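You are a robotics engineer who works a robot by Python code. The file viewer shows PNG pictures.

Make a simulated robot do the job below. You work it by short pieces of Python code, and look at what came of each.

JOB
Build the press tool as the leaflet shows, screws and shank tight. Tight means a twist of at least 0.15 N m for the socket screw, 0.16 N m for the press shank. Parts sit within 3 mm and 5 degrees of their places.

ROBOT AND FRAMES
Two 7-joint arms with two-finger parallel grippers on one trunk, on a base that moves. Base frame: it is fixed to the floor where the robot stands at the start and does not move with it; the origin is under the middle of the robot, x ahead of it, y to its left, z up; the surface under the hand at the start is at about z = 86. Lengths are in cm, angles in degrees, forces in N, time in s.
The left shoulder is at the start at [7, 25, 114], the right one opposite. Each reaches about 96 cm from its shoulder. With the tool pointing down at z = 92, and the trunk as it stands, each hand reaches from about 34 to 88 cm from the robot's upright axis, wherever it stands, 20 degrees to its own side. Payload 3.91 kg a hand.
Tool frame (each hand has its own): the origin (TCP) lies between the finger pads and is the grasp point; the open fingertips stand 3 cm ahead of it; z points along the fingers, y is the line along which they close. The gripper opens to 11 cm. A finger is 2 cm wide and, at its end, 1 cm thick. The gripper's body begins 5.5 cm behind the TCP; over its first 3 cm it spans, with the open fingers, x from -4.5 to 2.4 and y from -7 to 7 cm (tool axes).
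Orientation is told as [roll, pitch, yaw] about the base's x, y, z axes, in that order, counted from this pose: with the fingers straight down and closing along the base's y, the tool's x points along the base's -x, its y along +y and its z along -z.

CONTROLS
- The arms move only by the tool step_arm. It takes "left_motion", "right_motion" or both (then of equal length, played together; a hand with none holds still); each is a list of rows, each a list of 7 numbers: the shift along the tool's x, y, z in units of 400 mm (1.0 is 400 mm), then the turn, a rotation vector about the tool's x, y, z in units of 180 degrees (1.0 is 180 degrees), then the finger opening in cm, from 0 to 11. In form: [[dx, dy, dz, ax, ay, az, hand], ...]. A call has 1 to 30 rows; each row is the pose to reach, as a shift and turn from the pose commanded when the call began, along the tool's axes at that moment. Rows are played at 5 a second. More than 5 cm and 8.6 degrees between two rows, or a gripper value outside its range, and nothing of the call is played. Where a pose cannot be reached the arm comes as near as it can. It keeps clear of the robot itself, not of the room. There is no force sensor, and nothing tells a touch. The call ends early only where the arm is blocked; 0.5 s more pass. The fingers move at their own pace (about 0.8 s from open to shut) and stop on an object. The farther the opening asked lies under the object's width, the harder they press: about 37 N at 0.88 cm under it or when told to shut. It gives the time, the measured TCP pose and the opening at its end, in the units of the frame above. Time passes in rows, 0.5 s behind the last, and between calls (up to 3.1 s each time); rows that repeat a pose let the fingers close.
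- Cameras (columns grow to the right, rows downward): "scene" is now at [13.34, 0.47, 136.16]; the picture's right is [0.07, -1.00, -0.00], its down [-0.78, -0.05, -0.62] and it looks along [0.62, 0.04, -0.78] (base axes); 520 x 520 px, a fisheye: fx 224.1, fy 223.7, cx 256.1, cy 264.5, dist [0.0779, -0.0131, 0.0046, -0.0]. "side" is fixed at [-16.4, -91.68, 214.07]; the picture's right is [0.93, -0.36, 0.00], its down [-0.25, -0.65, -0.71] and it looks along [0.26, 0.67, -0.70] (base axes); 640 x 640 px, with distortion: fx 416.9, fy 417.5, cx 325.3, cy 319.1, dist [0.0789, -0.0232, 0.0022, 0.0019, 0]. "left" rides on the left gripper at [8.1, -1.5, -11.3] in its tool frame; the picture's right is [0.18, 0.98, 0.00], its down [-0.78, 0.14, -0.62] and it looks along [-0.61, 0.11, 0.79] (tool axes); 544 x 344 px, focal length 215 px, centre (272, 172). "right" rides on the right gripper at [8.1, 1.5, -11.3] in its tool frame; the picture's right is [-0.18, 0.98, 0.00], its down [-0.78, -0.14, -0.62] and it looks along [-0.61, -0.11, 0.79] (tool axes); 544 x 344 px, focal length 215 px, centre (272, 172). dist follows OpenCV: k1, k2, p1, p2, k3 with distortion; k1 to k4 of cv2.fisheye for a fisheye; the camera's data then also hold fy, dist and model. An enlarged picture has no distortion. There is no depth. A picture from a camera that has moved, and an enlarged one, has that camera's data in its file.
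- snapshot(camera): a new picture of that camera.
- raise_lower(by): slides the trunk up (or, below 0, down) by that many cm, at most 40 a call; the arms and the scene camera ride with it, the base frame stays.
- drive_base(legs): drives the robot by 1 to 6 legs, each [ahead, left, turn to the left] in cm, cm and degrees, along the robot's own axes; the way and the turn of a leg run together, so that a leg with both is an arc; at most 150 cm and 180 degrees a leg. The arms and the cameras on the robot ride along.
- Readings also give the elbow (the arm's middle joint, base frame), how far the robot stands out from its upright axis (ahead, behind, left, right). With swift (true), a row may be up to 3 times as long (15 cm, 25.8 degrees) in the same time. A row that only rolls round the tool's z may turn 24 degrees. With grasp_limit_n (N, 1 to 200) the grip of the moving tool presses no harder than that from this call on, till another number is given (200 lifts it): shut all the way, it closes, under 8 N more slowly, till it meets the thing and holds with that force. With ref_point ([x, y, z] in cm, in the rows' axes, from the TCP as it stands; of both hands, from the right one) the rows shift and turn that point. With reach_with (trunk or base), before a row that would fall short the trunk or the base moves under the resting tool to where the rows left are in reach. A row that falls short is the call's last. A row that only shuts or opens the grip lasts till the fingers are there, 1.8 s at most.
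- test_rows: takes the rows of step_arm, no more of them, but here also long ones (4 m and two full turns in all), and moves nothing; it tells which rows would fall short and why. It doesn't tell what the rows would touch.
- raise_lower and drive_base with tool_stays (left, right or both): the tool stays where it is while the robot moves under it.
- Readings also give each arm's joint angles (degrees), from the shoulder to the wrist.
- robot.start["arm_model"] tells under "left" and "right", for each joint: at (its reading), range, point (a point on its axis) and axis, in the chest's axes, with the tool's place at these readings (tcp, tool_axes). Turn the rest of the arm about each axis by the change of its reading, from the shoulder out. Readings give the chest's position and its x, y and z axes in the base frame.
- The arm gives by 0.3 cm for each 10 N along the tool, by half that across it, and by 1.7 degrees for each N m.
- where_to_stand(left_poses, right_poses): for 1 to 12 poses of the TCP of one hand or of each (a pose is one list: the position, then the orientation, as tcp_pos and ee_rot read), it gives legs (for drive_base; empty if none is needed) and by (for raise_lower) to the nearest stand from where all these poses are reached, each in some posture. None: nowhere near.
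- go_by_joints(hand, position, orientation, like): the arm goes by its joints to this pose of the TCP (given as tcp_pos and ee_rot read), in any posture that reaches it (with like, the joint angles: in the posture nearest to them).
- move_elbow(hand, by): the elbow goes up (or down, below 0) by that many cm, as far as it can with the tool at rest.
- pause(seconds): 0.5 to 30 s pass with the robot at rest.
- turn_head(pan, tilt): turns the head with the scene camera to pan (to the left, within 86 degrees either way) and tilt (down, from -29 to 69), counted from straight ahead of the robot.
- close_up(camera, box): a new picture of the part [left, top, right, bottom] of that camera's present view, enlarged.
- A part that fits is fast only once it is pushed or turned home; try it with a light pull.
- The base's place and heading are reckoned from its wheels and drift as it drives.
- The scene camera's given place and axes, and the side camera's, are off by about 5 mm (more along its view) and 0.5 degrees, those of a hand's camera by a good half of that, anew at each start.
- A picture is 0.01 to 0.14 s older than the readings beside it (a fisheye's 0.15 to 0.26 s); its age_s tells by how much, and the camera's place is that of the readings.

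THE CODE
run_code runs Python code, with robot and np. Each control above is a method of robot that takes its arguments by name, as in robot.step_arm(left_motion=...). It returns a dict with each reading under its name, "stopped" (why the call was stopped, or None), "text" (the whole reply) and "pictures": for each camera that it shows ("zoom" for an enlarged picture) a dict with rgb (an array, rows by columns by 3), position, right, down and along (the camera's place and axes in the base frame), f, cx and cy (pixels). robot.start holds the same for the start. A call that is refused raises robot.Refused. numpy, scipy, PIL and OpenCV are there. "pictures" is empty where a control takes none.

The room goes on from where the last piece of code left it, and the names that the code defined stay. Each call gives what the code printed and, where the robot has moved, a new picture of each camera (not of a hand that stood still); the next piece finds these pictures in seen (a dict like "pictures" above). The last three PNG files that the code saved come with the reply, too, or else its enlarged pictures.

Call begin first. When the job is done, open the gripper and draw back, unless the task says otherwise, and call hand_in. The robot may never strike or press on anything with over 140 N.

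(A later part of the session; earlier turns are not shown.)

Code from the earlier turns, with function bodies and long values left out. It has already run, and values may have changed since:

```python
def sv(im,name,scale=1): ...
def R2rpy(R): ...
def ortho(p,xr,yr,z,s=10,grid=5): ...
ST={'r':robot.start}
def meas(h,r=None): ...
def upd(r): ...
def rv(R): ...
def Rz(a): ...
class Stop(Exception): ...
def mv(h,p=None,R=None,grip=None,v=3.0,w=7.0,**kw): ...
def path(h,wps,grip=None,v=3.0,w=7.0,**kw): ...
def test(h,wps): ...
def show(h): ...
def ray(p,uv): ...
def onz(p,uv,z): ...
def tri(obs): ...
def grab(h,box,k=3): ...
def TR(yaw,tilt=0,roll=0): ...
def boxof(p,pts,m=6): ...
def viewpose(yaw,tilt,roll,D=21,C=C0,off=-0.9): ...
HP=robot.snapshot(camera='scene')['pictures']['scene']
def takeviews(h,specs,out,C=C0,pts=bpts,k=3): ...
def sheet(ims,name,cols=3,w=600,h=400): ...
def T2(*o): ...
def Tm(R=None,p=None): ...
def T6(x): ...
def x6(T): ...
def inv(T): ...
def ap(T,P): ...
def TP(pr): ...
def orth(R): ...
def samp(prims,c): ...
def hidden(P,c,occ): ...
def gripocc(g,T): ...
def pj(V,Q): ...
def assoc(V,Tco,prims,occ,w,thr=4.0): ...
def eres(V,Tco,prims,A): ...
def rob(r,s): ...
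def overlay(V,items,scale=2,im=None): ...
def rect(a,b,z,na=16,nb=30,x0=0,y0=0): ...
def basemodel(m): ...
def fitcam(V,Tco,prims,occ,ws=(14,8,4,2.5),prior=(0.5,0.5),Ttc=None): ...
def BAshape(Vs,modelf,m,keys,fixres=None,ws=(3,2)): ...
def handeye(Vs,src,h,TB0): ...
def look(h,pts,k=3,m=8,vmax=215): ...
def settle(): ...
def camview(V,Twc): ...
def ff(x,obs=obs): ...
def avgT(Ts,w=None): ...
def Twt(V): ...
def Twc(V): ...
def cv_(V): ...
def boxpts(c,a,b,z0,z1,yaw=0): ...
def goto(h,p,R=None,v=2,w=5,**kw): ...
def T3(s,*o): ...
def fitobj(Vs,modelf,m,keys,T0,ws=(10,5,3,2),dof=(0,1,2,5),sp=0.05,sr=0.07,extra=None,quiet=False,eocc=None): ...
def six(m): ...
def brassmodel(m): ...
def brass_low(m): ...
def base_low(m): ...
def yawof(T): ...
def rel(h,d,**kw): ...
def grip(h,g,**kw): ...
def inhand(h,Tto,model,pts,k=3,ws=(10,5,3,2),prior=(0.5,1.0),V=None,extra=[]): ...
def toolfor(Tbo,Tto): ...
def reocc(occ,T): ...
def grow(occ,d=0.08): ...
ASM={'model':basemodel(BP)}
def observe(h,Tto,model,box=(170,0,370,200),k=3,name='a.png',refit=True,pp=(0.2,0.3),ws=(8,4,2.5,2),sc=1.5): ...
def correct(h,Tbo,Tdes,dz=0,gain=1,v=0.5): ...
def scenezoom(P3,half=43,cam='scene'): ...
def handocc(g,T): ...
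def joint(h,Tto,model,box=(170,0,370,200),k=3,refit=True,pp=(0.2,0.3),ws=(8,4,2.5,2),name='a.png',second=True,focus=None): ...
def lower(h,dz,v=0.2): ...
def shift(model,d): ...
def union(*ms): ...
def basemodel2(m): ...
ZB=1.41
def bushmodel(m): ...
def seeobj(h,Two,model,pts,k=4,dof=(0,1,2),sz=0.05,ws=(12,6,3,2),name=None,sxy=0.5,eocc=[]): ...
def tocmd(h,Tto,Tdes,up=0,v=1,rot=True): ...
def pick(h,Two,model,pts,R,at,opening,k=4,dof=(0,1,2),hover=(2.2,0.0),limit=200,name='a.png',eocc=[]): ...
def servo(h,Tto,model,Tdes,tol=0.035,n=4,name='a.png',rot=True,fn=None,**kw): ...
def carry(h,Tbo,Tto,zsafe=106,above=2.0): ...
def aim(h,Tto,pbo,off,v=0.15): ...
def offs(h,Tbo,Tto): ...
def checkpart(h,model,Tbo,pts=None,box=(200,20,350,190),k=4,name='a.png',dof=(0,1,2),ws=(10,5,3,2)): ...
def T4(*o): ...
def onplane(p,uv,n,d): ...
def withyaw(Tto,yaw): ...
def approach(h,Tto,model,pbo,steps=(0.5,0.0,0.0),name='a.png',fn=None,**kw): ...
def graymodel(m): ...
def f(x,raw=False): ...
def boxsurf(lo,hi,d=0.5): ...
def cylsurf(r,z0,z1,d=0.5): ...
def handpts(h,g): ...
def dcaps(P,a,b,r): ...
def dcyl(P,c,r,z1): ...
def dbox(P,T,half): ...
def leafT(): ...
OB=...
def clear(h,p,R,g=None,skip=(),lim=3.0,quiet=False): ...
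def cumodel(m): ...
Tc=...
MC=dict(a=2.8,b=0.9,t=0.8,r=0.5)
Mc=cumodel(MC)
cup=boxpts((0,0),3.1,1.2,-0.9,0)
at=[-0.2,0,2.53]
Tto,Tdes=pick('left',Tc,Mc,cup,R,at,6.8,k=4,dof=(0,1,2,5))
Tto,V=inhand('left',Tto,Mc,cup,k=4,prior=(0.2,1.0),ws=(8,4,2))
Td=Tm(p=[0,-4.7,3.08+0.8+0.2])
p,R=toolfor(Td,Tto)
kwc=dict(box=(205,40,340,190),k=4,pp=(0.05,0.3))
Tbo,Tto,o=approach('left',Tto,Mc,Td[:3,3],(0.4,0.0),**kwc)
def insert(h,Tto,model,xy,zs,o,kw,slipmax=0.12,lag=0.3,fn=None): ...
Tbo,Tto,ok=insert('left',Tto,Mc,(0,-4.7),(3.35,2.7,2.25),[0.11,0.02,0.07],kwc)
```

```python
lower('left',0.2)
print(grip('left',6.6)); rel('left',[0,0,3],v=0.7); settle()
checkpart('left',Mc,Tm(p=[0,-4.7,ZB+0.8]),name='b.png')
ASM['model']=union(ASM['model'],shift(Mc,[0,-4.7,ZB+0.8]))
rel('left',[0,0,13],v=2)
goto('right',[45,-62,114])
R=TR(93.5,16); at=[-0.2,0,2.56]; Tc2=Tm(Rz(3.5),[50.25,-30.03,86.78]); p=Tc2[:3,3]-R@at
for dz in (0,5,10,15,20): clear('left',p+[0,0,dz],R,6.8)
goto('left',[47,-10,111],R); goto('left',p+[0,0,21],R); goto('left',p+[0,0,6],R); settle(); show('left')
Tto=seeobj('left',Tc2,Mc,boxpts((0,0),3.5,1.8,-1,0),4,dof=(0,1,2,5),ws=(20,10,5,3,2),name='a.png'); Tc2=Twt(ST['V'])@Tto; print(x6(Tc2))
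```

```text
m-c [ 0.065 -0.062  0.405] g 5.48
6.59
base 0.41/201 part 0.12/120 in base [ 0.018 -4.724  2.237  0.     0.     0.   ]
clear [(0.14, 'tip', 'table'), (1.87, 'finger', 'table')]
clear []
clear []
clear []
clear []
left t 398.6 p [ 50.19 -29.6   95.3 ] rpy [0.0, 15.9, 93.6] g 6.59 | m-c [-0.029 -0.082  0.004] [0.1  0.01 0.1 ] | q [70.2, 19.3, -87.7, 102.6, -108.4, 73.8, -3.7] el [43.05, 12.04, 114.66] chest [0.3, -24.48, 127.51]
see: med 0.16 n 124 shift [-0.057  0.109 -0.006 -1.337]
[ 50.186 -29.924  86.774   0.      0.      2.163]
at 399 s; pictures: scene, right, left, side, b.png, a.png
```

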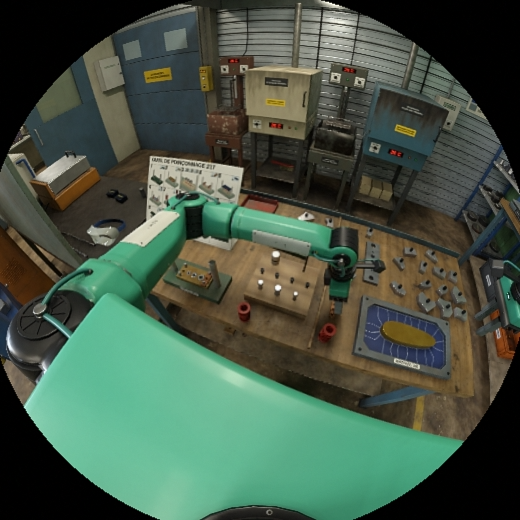

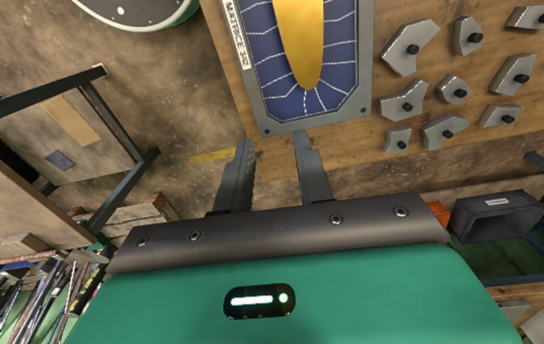

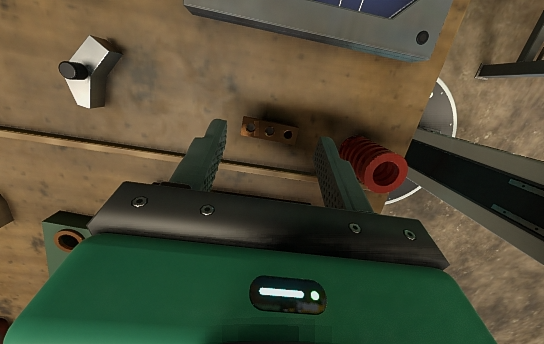

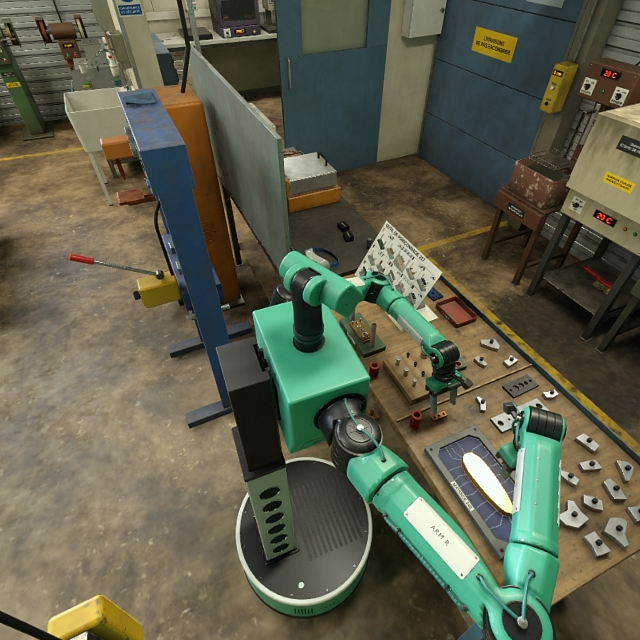

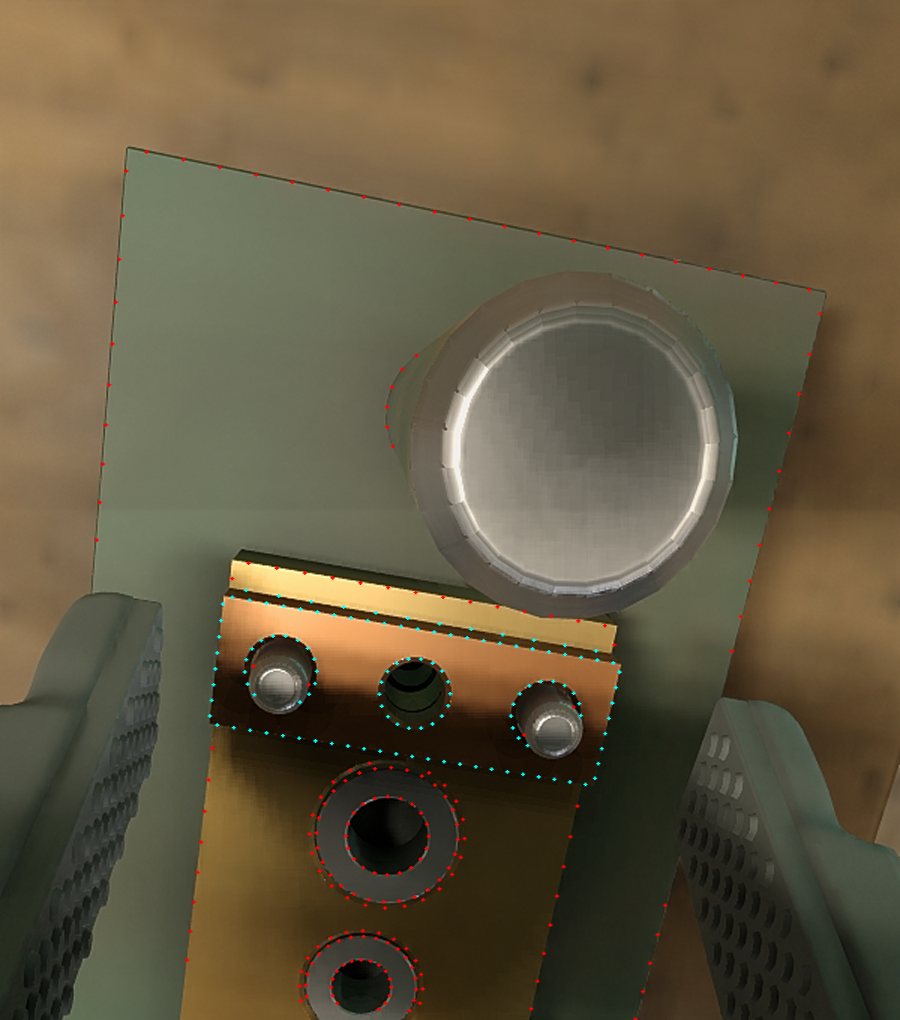

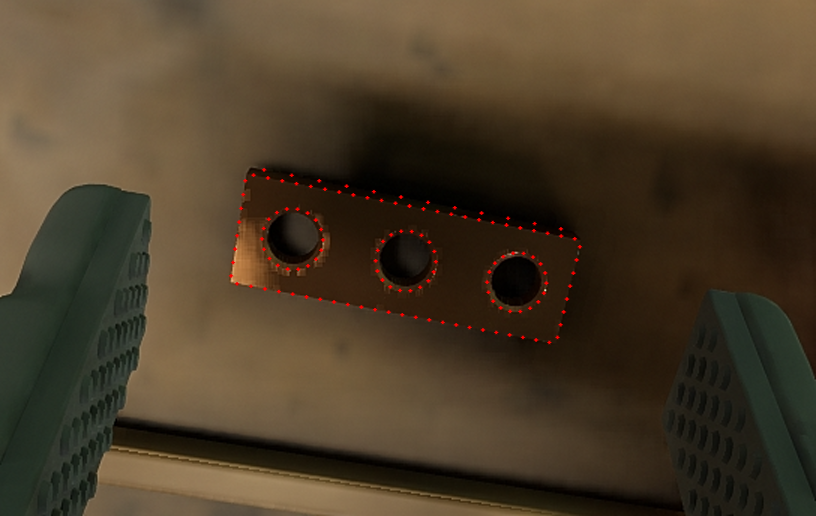

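```python
def armclear(h,lim=12):
    r=ST['r']; el=np.array(r[h+'_elbow']); p,R=meas(h); wr=p-19*R[:,2]; ch=np.array(r['chest position']); Ax=np.array(r['chest axes']); sh=ch+Ax[0]*6.5+Ax[1]*(25 if h=='left' else -25)
    out=[]
    for nm,a,b,rad in(('upper',sh,el,7),('fore',el,wr,6)):
        P=a+np.outer(np.linspace(0,1,40),b-a)
        for o,fn in list(OB.items())+[('partition',lambda P:dbox(P,Tm(Rz(3.5),[19.1,122,120]),(1,67.5,36)))]:
            d=fn(P).min()-rad
            if d<lim: out.append((round(float(d),1),nm,o))
    out.sort(); print('arm clear',out[:4]); return out[0][0] if out else lim
armclear('left')
r=upd(robot.move_elbow(hand='left',by=8)); print(r['text'][-200:]); show('left'); armclear('left')
R=TR(yawof(Tc2)+90,16)
Tto,Tdes=pick('left',Tc2,Mc,cup,R,at,6.8,k=4,dof=(0,1,2,5)); armclear('left')
```

```text
arm clear [(7.6, 'upper', 'pillarR'), (7.7, 'fore', 'key'), (7.7, 'fore', 'pillarR'), (10.4, 'upper', 'pillarL')]
4.47, 0.1]
stands out: [56.0, 29.0, 42.3, 71.2]
chest position: [0.31, -24.47, 127.46]
chest axes: [[1.0, 0.0024, -0.0035], [-0.0024, 1.0, 0.0013], [0.0035, -0.0013, 1.0]]
head pan, tilt: [25.0, 52.0]
left t 399.7 p [ 50.3  -29.67  95.38] rpy [0.0, 15.9, 93.6] g 6.59 | m-c [ 0.081 -0.152  0.084] [0.1  0.01 0.1 ] | q [83.7, 18.1, -103.3, 102.7, -99.7, 60.5, -0.1] el [45.41, 11.41, 122.72] chest [0.31, -24.47, 127.46]
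arm clear [(7.8, 'fore', 'key')]
see: med 0.15 n 129 shift [ 0.065  0.022  0.013 -0.087]
 in tool [-0.624  0.029  4.677]
see: med 0.15 n 130 shift [-0.008 -0.074  0.061  0.107]
 in tool [-0.403 -0.056  2.664] turn [-0.081 -0.179 -0.007]
left t 403.1 p [ 50.09 -29.61  89.55] rpy [-0.1, 16.2, 92.2] g 6.83 | m-c [-0.052 -0.032  0.215] [ 0.04 -0.02  0.12] | q [78.5, 17.2, -105.9, 99.0, -103.9, 56.8, -2.8] el [44.79, 10.91, 119.22] chest [0.31, -24.48, 127.46]
arm clear [(3.9, 'fore', 'key'), (10.2, 'fore', 'punches'), (10.3, 'fore', 'pillarR'), (11.7, 'fore', 'spring2')]
at 403 s; pictures: scene, left, side, a.png
```

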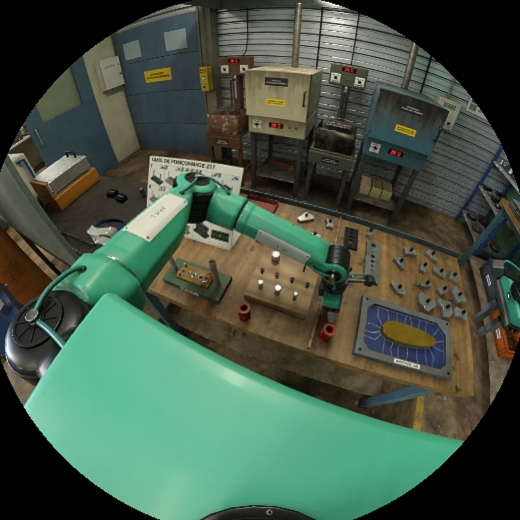

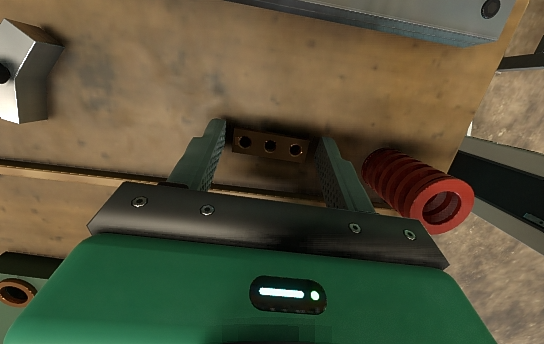

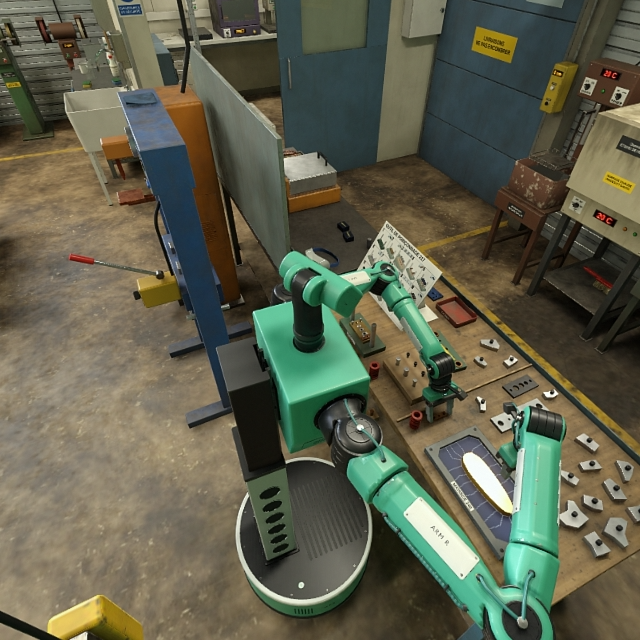

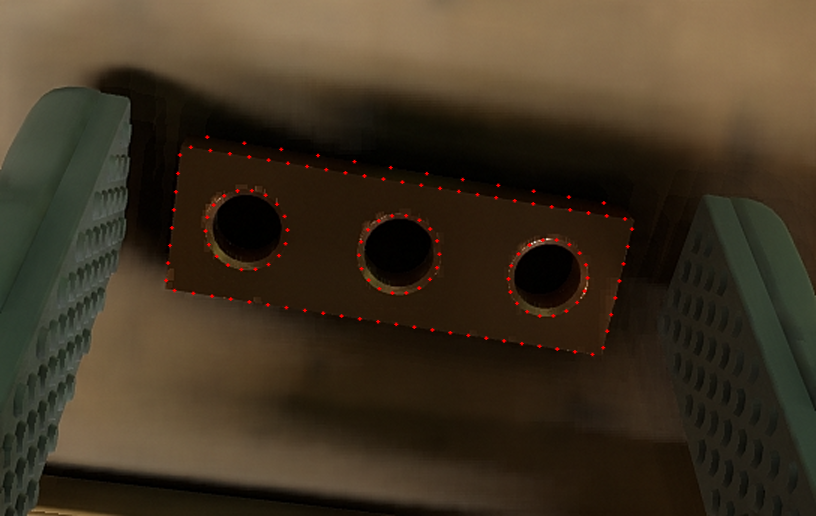

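```python
tocmd('left',Tto,Tdes,0,v=0.3,rot=False)
Tto=seeobj('left',Tc2,Mc,cup,4,dof=(0,1,2,5)); print(Tto[:3,3])
print(grip('left',0)); Tto[1,3]=0
rel('left',[0,0,3],v=1); settle()
Tto,V=inhand('left',Tto,Mc,cup,k=4,prior=(0.2,1.0),ws=(8,4,2)); print(Tto[:3,3],rv(Tto[:3,:3]@Tdes[:3,:3].T))
rel('left',[0,0,19]); goto('left',[44,10,111]); goto('left',[43,15,111],TR(183,16)); show('left')
Tto=Tto@Tm(Rz(180))
Td=Tm(p=[0,4.7,3.08+0.8+0.2]); p,R=toolfor(Td,Tto); print(R2rpy(R))
for dz in (-2,0,4,8,12): clear('left',p+[0,0,dz],R,skip=('base','table'))
test('left',[(p+[0,0,14],R),(p,R),(p-[0,0,2],R)])
```

```text
see: med 0.15 n 130 shift [ 0.038 -0.108  0.045  0.042]
[-0.248  0.053  2.61 ]
5.5
in hand: med 0.20 n 108 change [ 0.015 -0.03   0.003  0.018  0.109 -0.024]
[-0.218 -0.015  2.616] [-0.186 -0.19  -0.019]
left t 418.7 p [ 42.97  14.93 111.19] rpy [0.0, 16.0, -177.0] g 5.5 | m-c [-0.03 -0.07  0.19] [-0. -0.  0.] | q [90.8, 86.8, -86.3, 134.4, -99.2, 82.9, 50.9] el [11.13, 40.71, 127.49] chest [0.24, -24.25, 127.19]
[ -0.191  16.19  -86.521]
clear [(1.52, 'tip', 'pillarL'), (2.02, 'finger', 'pillarL'), (2.55, 'body', 'pillarL')]
clear [(1.52, 'tip', 'pillarL'), (2.02, 'finger', 'pillarL'), (2.57, 'body', 'pillarL')]
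clear [(1.52, 'tip', 'pillarL'), (2.02, 'finger', 'pillarL')]
clear [(1.52, 'tip', 'pillarL'), (2.48, 'finger', 'pillarL')]
clear []
every row is in reach
at 419 s; pictures: scene, left, side, 907_zoom.png, 913_zoom.png
```

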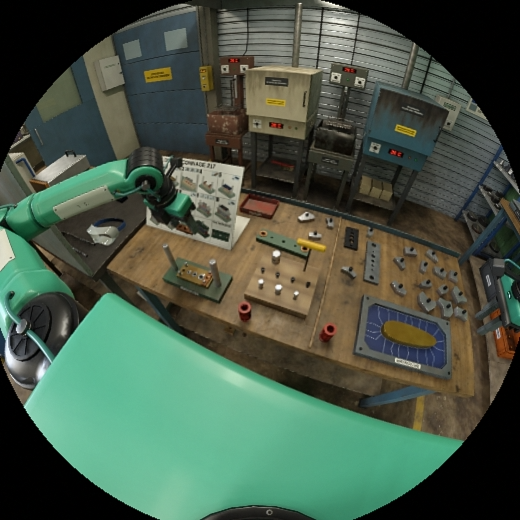

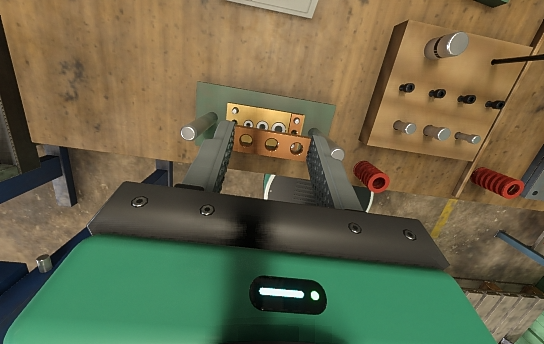

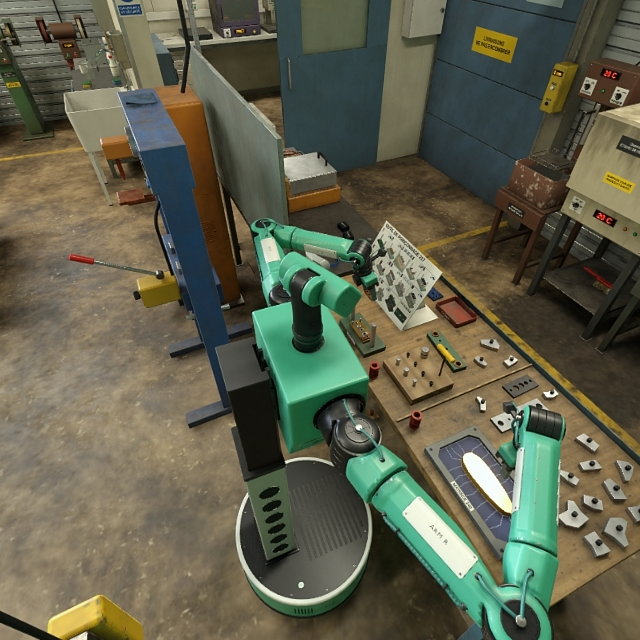

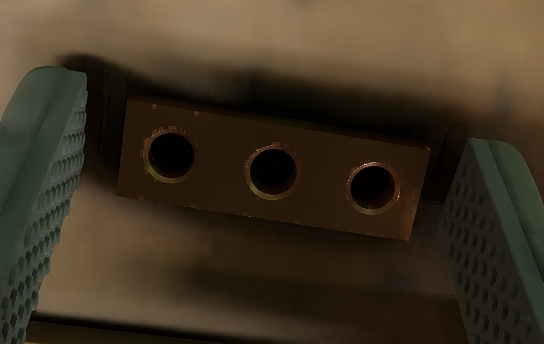

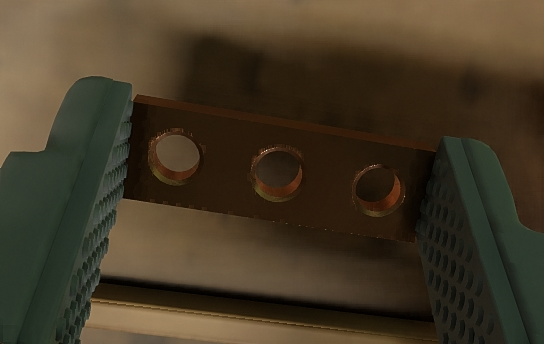

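```python
carry('left',Td,Tto,zsafe=108,above=1.0); armclear('left')
kwc=dict(box=(205,40,340,190),k=4,pp=(0.05,0.3))
Tbo,Tto,o=approach('left',Tto,Mc,Td[:3,3],(0.4,0.0),name='b.png',**kwc); print(o)
if abs(x6(Tbo)[3:]).max()<0.8:
    kwc['pp']=(0.2,2)
    Tbo,Tto,ok=insert('left',Tto,Mc,(0,4.7),(3.35,2.7,2.25),(o+offs('left',Tbo,Tto))/2,kwc); show('left')
```

```text
left t 425.5 p [41.03 18.95 96.07] rpy [-0.4, 16.3, -86.6] g 5.5 | m-c [-0.118 -0.072 -0.042] [ 0.1   0.21 -0.02] | q [70.2, 78.1, -91.4, 125.4, -115.4, 88.8, 143.9] el [16.32, 39.61, 124.31] chest [0.28, -24.36, 127.58]
arm clear [(8.8, 'fore', 'pillarR'), (9.1, 'upper', 'partition'), (9.8, 'fore', 'pillarL'), (10.1, 'fore', 'partition')]
part 0.16/111 base 0.31/200 slip [ 0.012 -0.007 -0.01  -0.015 -0.01   0.068] | in base [-0.027  4.761  4.997  0.089  0.103 -0.003] | vis-cmd [-0.039  0.061 -0.074]
part 0.15/112 base 0.31/198 slip [ 0.002 -0.001 -0.005  0.011 -0.002  0.005] | in base [ 0.09   4.589  4.608  0.04   0.079 -0.003] | vis-cmd [ 0.054 -0.041  0.059]
part 0.14/110 base 0.25/200 slip [-0.001 -0.002 -0.006  0.004  0.004 -0.004] | in base [ 0.027  4.704  4.086  0.072  0.03  -0.02 ] | vis-cmd [0.048 0.    0.026]
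[ 0.033 -0.     0.021]
part 0.18/108 base 0.31/195 slip [-0.     0.002  0.012  0.005  0.081 -0.017] | in base [ 0.008  4.726  3.502  0.07   0.153 -0.031] | vis-cmd [0.049 0.023 0.163]
part 0.14/93 base 0.31/183 slip [-0.002  0.001  0.006 -0.031 -0.043  0.013] | in base [-0.006  4.679  2.671  0.082  0.111  0.019] | vis-cmd [ 0.04  -0.025  0.058]
part 0.09/89 base 0.26/179 slip [-0.001 -0.002 -0.006 -0.216 -0.024 -0.013] | in base [ 0.001  4.724  2.285 -0.169  0.074 -0.017] | vis-cmd [0.043 0.024 0.117]
left t 432.8 p [41.07 18.88 93.38] rpy [-0.3, 16.3, -86.6] g 5.5 | m-c [-0.026 -0.147  0.172] [ 0.1   0.11 -0.05] | q [67.5, 76.8, -92.5, 123.6, -118.1, 86.0, 144.8] el [17.04, 39.16, 123.23] chest [0.28, -24.36, 127.58]
at 433 s; pictures: scene, left, side, b.png, a.png
```

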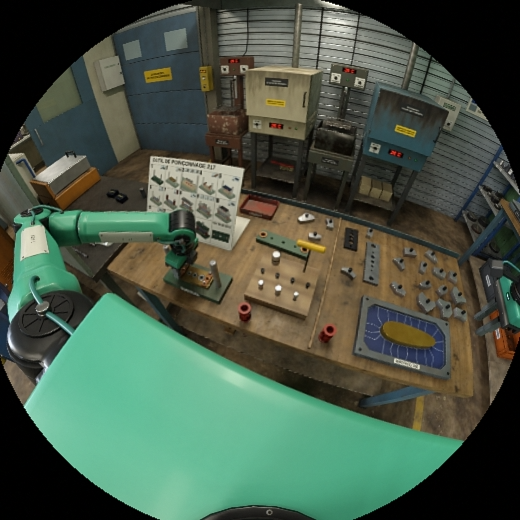

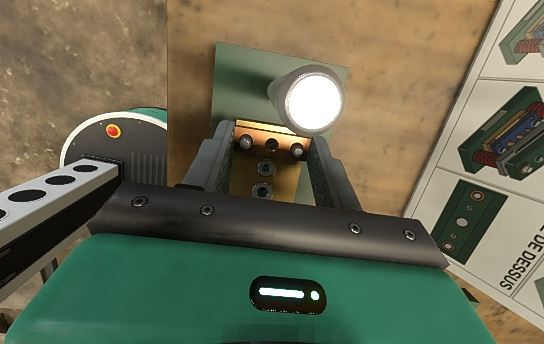

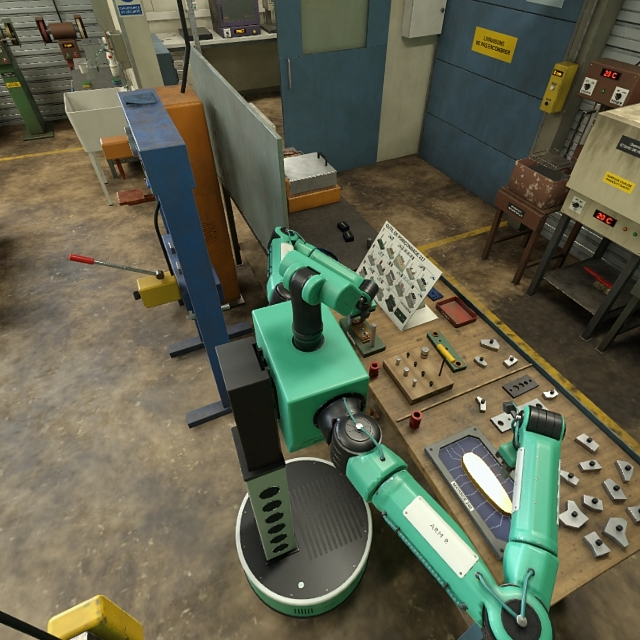

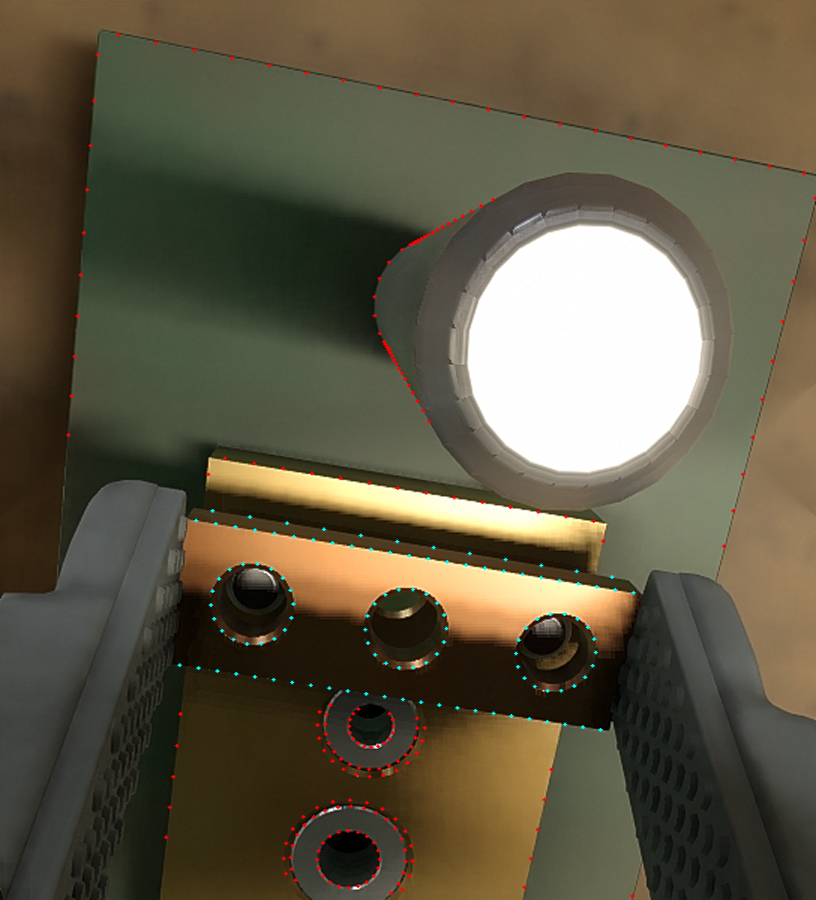

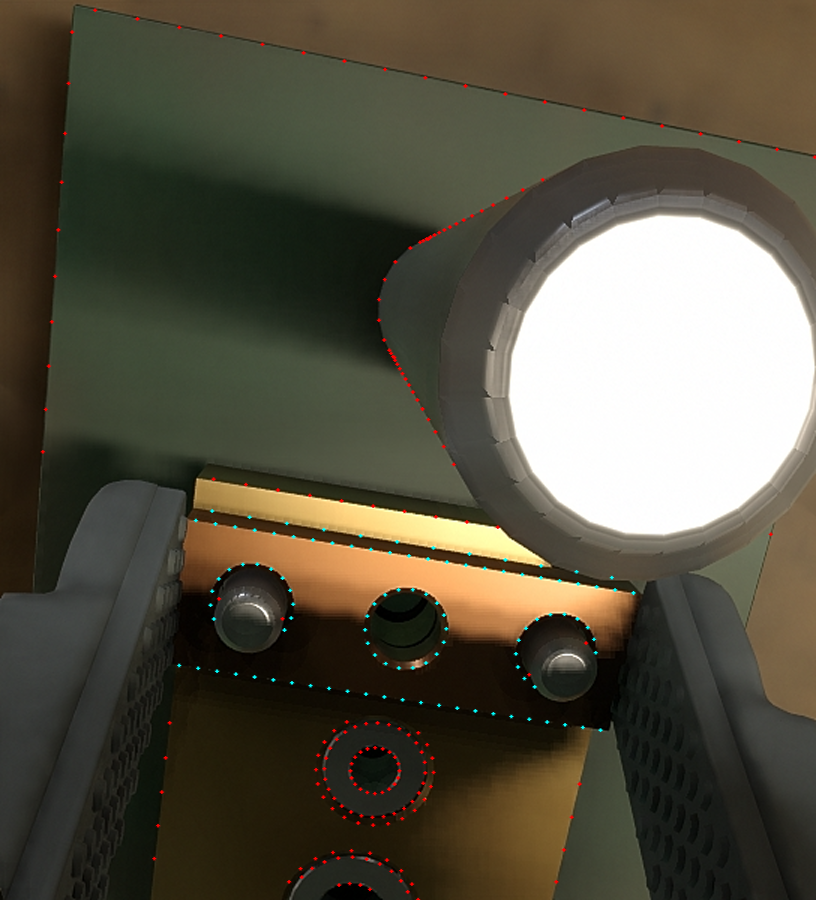

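```python
lower('left',0.22)
print(grip('left',6.6)); rel('left',[0,0,3],v=0.7); settle()
checkpart('left',Mc,Tm(p=[0,4.7,ZB+0.8]),name=None)
ASM['model']=union(ASM['model'],shift(Mc,[0,4.7,ZB+0.8]))
rel('left',[0,0,14],v=2)
goto('left',[43,15,111],TR(183)); goto('left',[50,5,113],TR(100)); goto('left',[74,0,114],TR(100),grip=11); settle(); show('left'); armclear('left')
W4=grab('left',(60,40,400,200),3); sv(W4['rgb'],'a.png',1.6)
```

```text
m-c [0.004 0.073 0.262] g 5.5
6.58
base 0.36/261 part 0.11/121 in base [0.031 4.716 2.216 0.    0.    0.   ]
left t 451.1 p [ 73.86  -0.19 114.01] rpy [0.0, 0.0, 100.1] g 10.95 | m-c [-0.14 -0.19  0.01] [-0.  -0.   0.1] | q [87.3, 30.0, -76.1, 65.9, -97.5, 100.2, -45.2] el [42.93, 18.91, 126.73] chest [0.53, -24.34, 128.12]
arm clear []
at 451 s; pictures: scene, left, side, a.png
```

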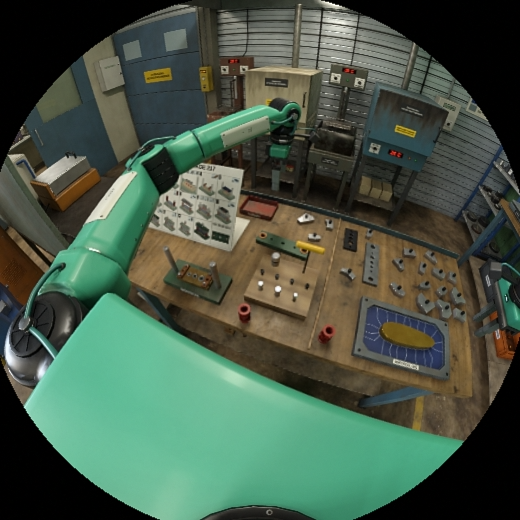

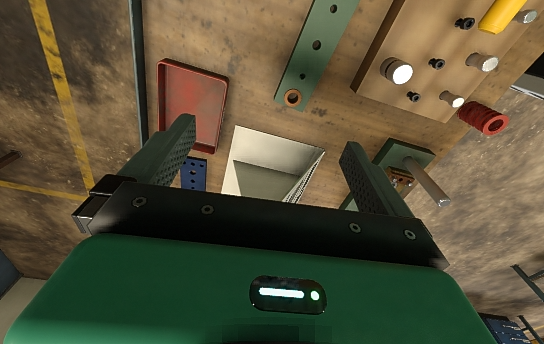

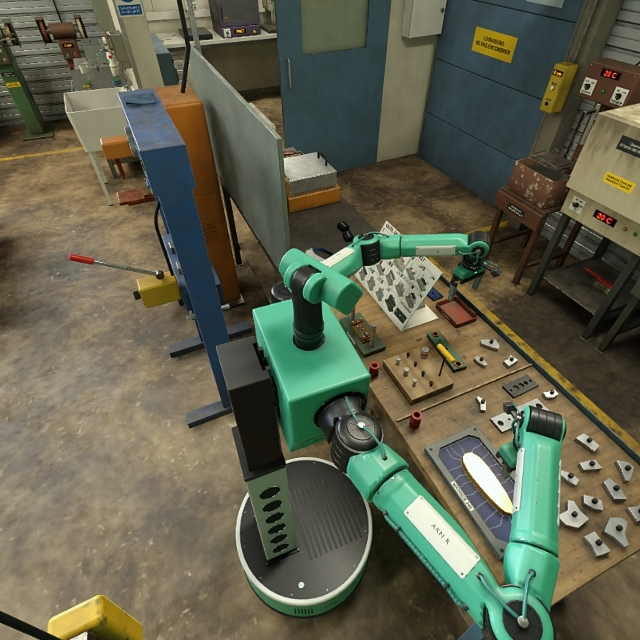

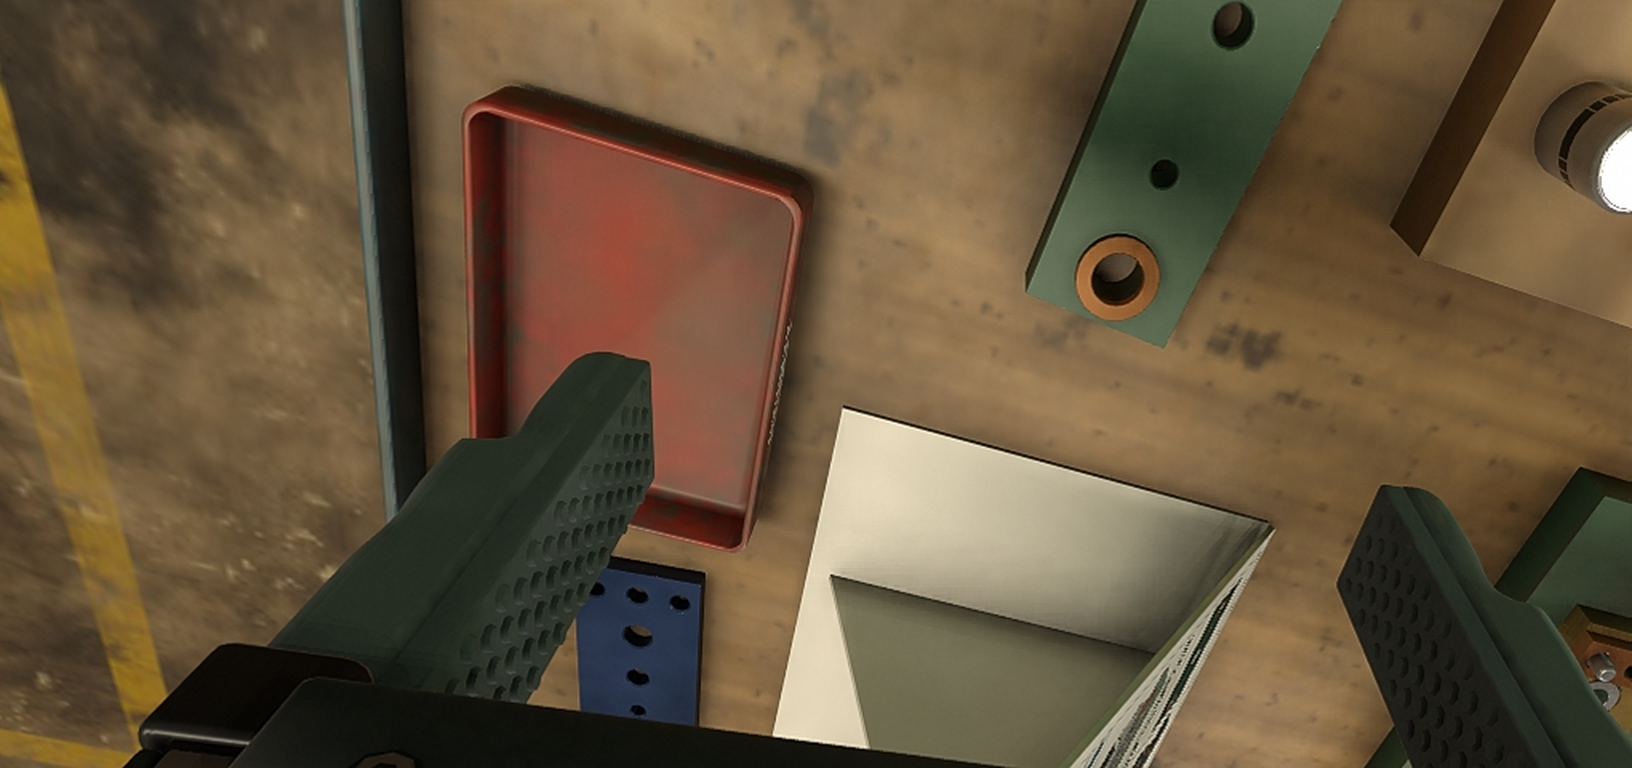

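```python
w=cv_(W4)
for nm,uv,z in [('blue corner',(706,588),87.0),('blue big',(637,635),87.0),('blue mid',(637,677),87.0),('blue sm',(637,710),87.0),('foot',(843,406),86.2),('foot front',(1273,524),86.2),('gusset',(832,575),86.2),('tray',(742,549),88.5),('tray',(465,115),88.5),('tray',(800,200),88.5),('rim',(352,100),88.5)]: print(nm,onz(w,np.array(uv)/1.6,z))
goto('left',[55,5,118],TR(100))
goto('right',[25,-72,108],TR(-20),grip=11); show('right')
goto('right',[20,-70,82],TR(-20)); show('right')
test('right',[([21,-68,78],TR(35,-25))])
```

```text
blue corner [80.624 22.778 87.   ]
blue big [83.188 26.618 87.   ]
blue mid [82.836 29.238 87.   ]
blue sm [82.544 31.42  87.   ]
foot [77.052 12.341 86.2  ]
foot front [57.879 11.182 86.2  ]
gusset [75.426 20.659 86.2  ]
tray [79.394 19.029 88.5  ]
tray [91.071  5.528 88.5  ]
tray [80.294  4.321 88.5  ]
rim [94.5    6.336 88.5  ]
right t 457.1 p [ 24.88 -72.11 107.9 ] rpy [0.2, 0.0, -19.7] g 11.02 | m-c [-0.12 -0.11 -0.1 ] [ 0.19 -0.07  0.3 ] | q [76.4, 118.3, -83.8, 142.2, -90.6, 81.1, -135.8] el [-9.82, -85.66, 132.49] chest [0.21, -24.26, 128.1]
right t 461.1 p [ 20.03 -70.1   81.86] rpy [0.2, -0.1, -19.8] g 11.02 | m-c [ 0.03 -0.1  -0.14] [ 0.15 -0.16  0.2 ] | q [64.3, 96.7, -126.9, 129.6, -138.8, 44.1, -106.6] el [3.99, -89.3, 128.34] chest [0.21, -24.26, 128.06]
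right hand would fall short: row 1 (row 1: joint 3, 5 at its end (1 is at the shoulder); short by 1.9 cm and 23.0 degrees; another posture of the arm reaches the last pose; with reach_with the robot looks for a place from which the rows are in reach)
at 461 s; pictures: scene, right, left, side
```

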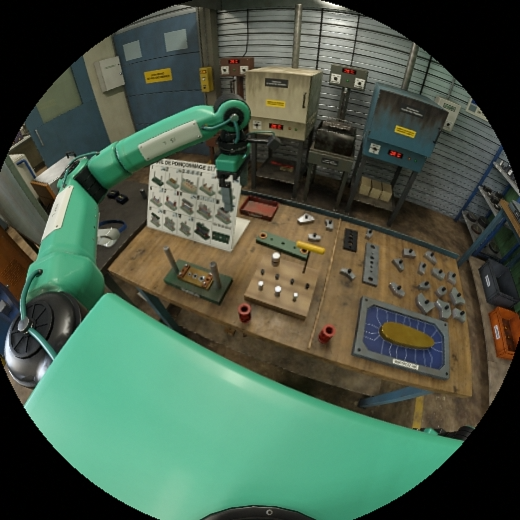

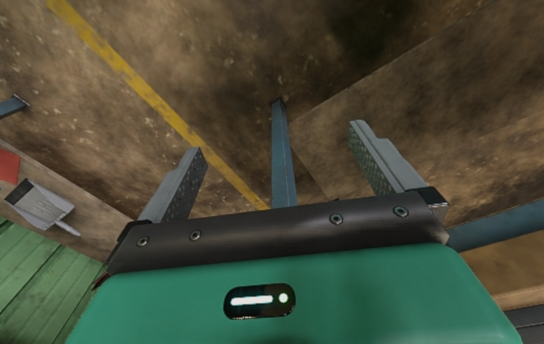

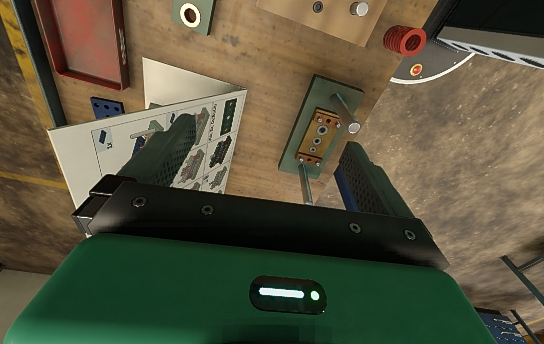

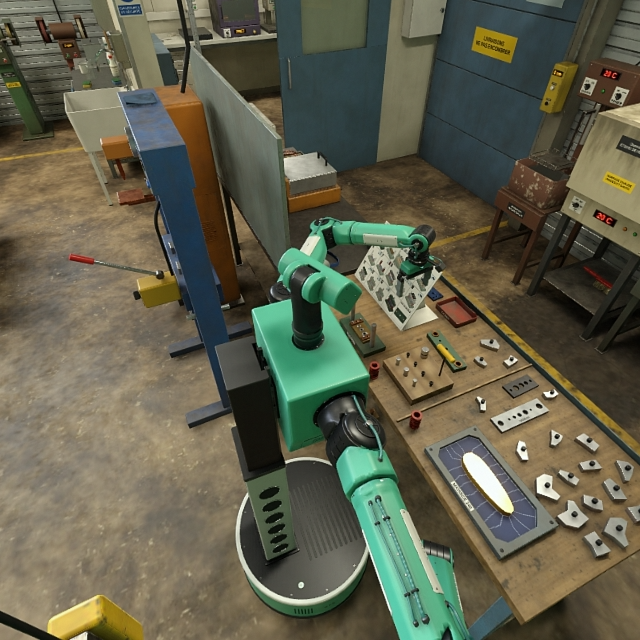

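```python
for spec in [(25,-8),(20,0),(10,0)]:
    try: goto('right',[21,-66,80],TR(*spec)); break
    except Stop as e: print(spec,e)
settle(); show('right')
P=robot.snapshot(camera='right')['pictures']['right']; sv(P['rgb'],'a.png',2)
sv(ortho(P,(-10,110),(-100,60),0,6,10),'b.png')
```

```text
right t 464.5 p [ 20.91 -66.09  80.05] rpy [-0.1, -8.0, 24.9] g 11.02 | m-c [-0.09 -0.09  0.05] [-0.09 -0.04 -0.11] | q [58.0, 90.7, -126.7, 130.4, -157.4, 39.0, -132.0] el [7.26, -89.14, 126.56] chest [0.22, -24.26, 128.06]
at 465 s; pictures: scene, right, side, a.png, b.png
```

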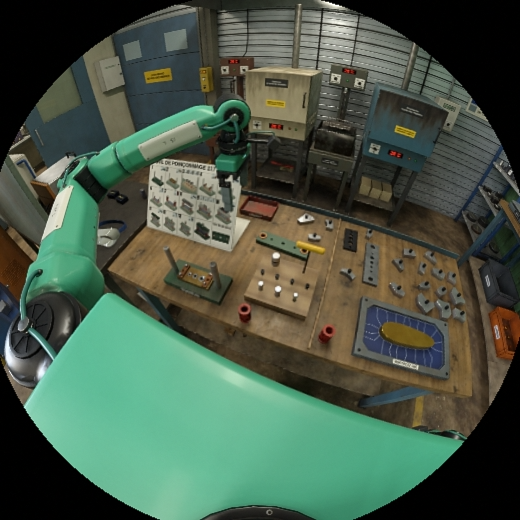

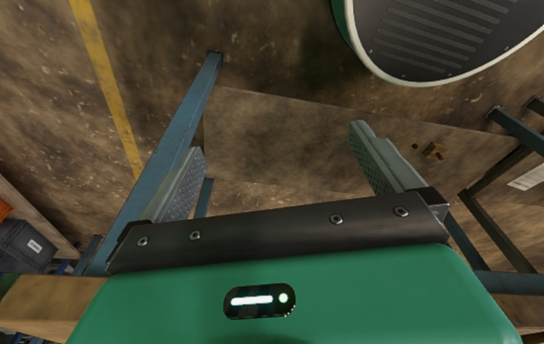

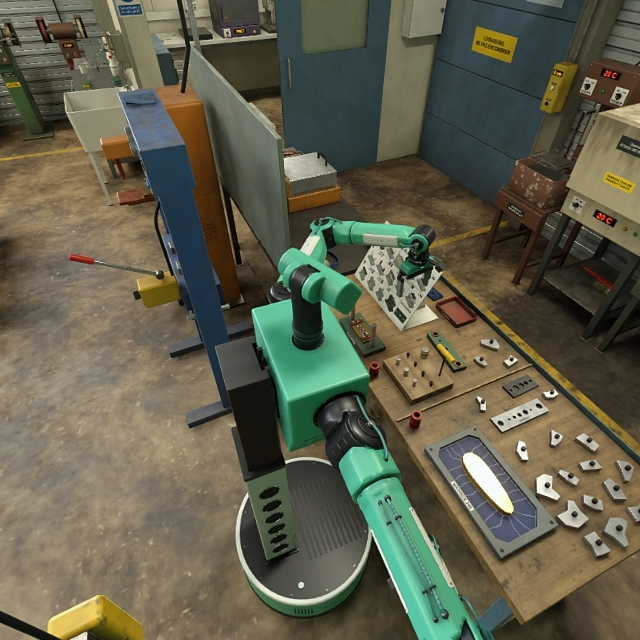

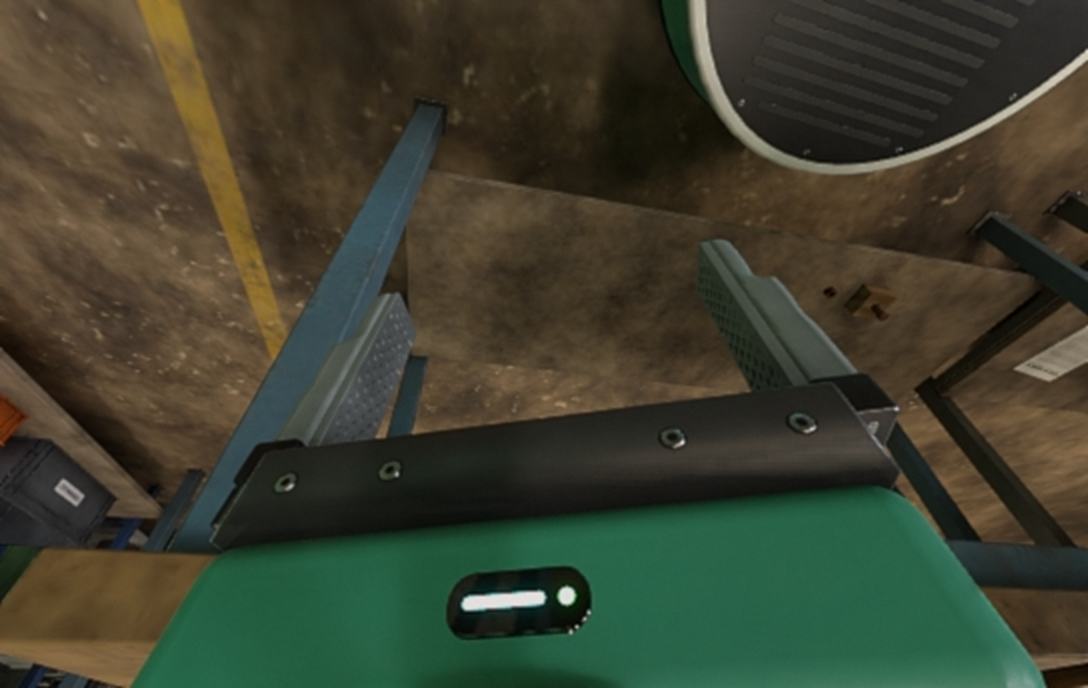

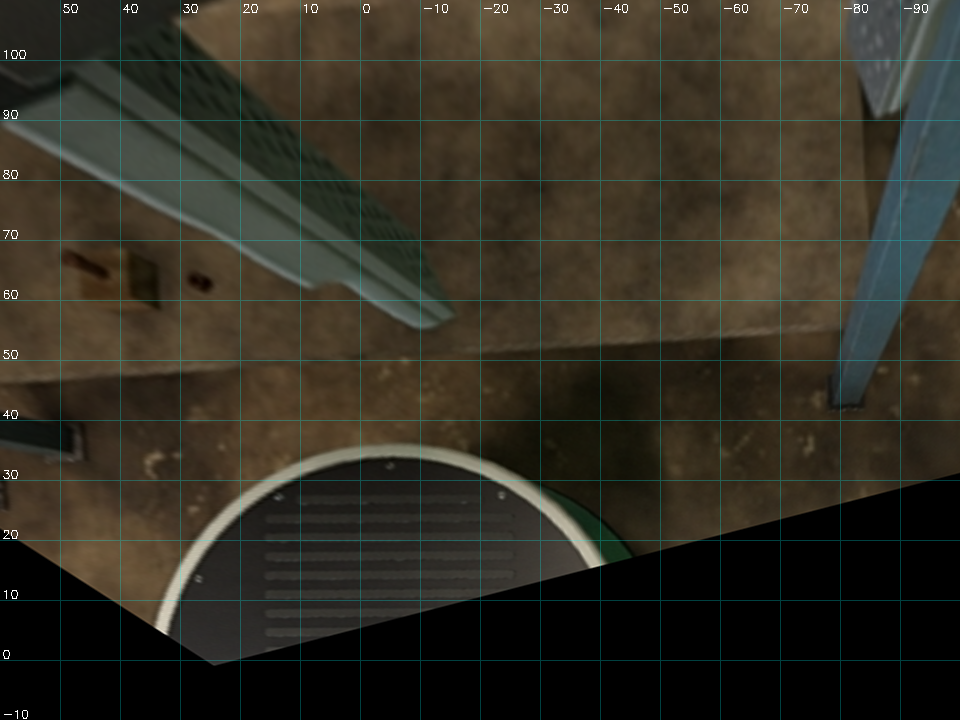

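```python
goto('right',[22,-66,95],TR(-10)); goto('right',[26,-62,108],TR(-30)); goto('right',[42,-52,118],TR(-60)); show('right')
r=upd(robot.turn_head(pan=-86,tilt=25))
HP=robot.snapshot(camera='scene')['pictures']['scene']; sv(HP['rgb'],'a.png',2)
sv(ortho(robot.snapshot(camera='side')['pictures']['side'],(-80,60),(-100,80),0,6,10),'b.png')
```

```text
Traceback (most recent call last):
  File "code71", line 2, in <module>
    goto('right',[22,-66,95],TR(-10)); goto('right',[26,-62,108],TR(-30)); goto('right',[42,-52,118],TR(-60)); show('right')
    ~~~~^^^^^^^^^^^^^^^^^^^^^^^^^^^^^
  File "code23", line 11, in goto
    if 'every row' not in r['text']: raise Stop(r['text'])
                                     ^^^^^^^^^^^^^^^^^^^^^
Stop: right hand would fall short: row 2 (row 2: joint 4 at its end (1 is at the shoulder); short by 2.6 cm and 6.0 degrees; the last pose is in reach with the trunk moved by 5.0 cm; with reach_with the robot looks for a place from which the rows are in reach)
at 465 s; pictures: scene, side
```

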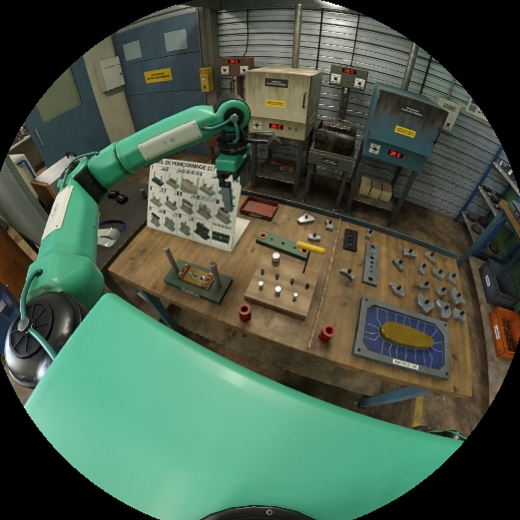

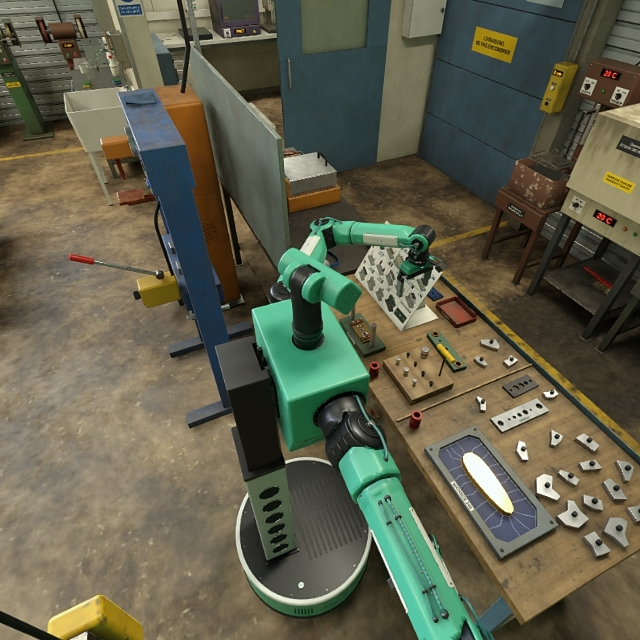

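```python
goto('right',[20,-70,82],TR(-20)); goto('right',[25,-73,100],TR(-20)); goto('right',[42,-60,114],TR(-60)); show('right')
r=upd(robot.turn_head(pan=-86,tilt=25))
HP=robot.snapshot(camera='scene')['pictures']['scene']; sv(HP['rgb'],'a.png',2)
sv(ortho(robot.snapshot(camera='side')['pictures']['side'],(-80,60),(-100,80),0,6,10),'b.png')
```

```text
right t 472.6 p [ 41.5  -59.87 114.02] rpy [0.1, -0.2, -60.1] g 11.02 | m-c [-0.5   0.13  0.02] [-0.12 -0.19 -0.1 ] | q [79.7, 77.4, -70.0, 130.3, -85.6, 98.9, -67.0] el [17.78, -88.13, 127.12] chest [0.24, -24.36, 128.35]
at 475 s; pictures: scene, right, side, a.png, b.png
```

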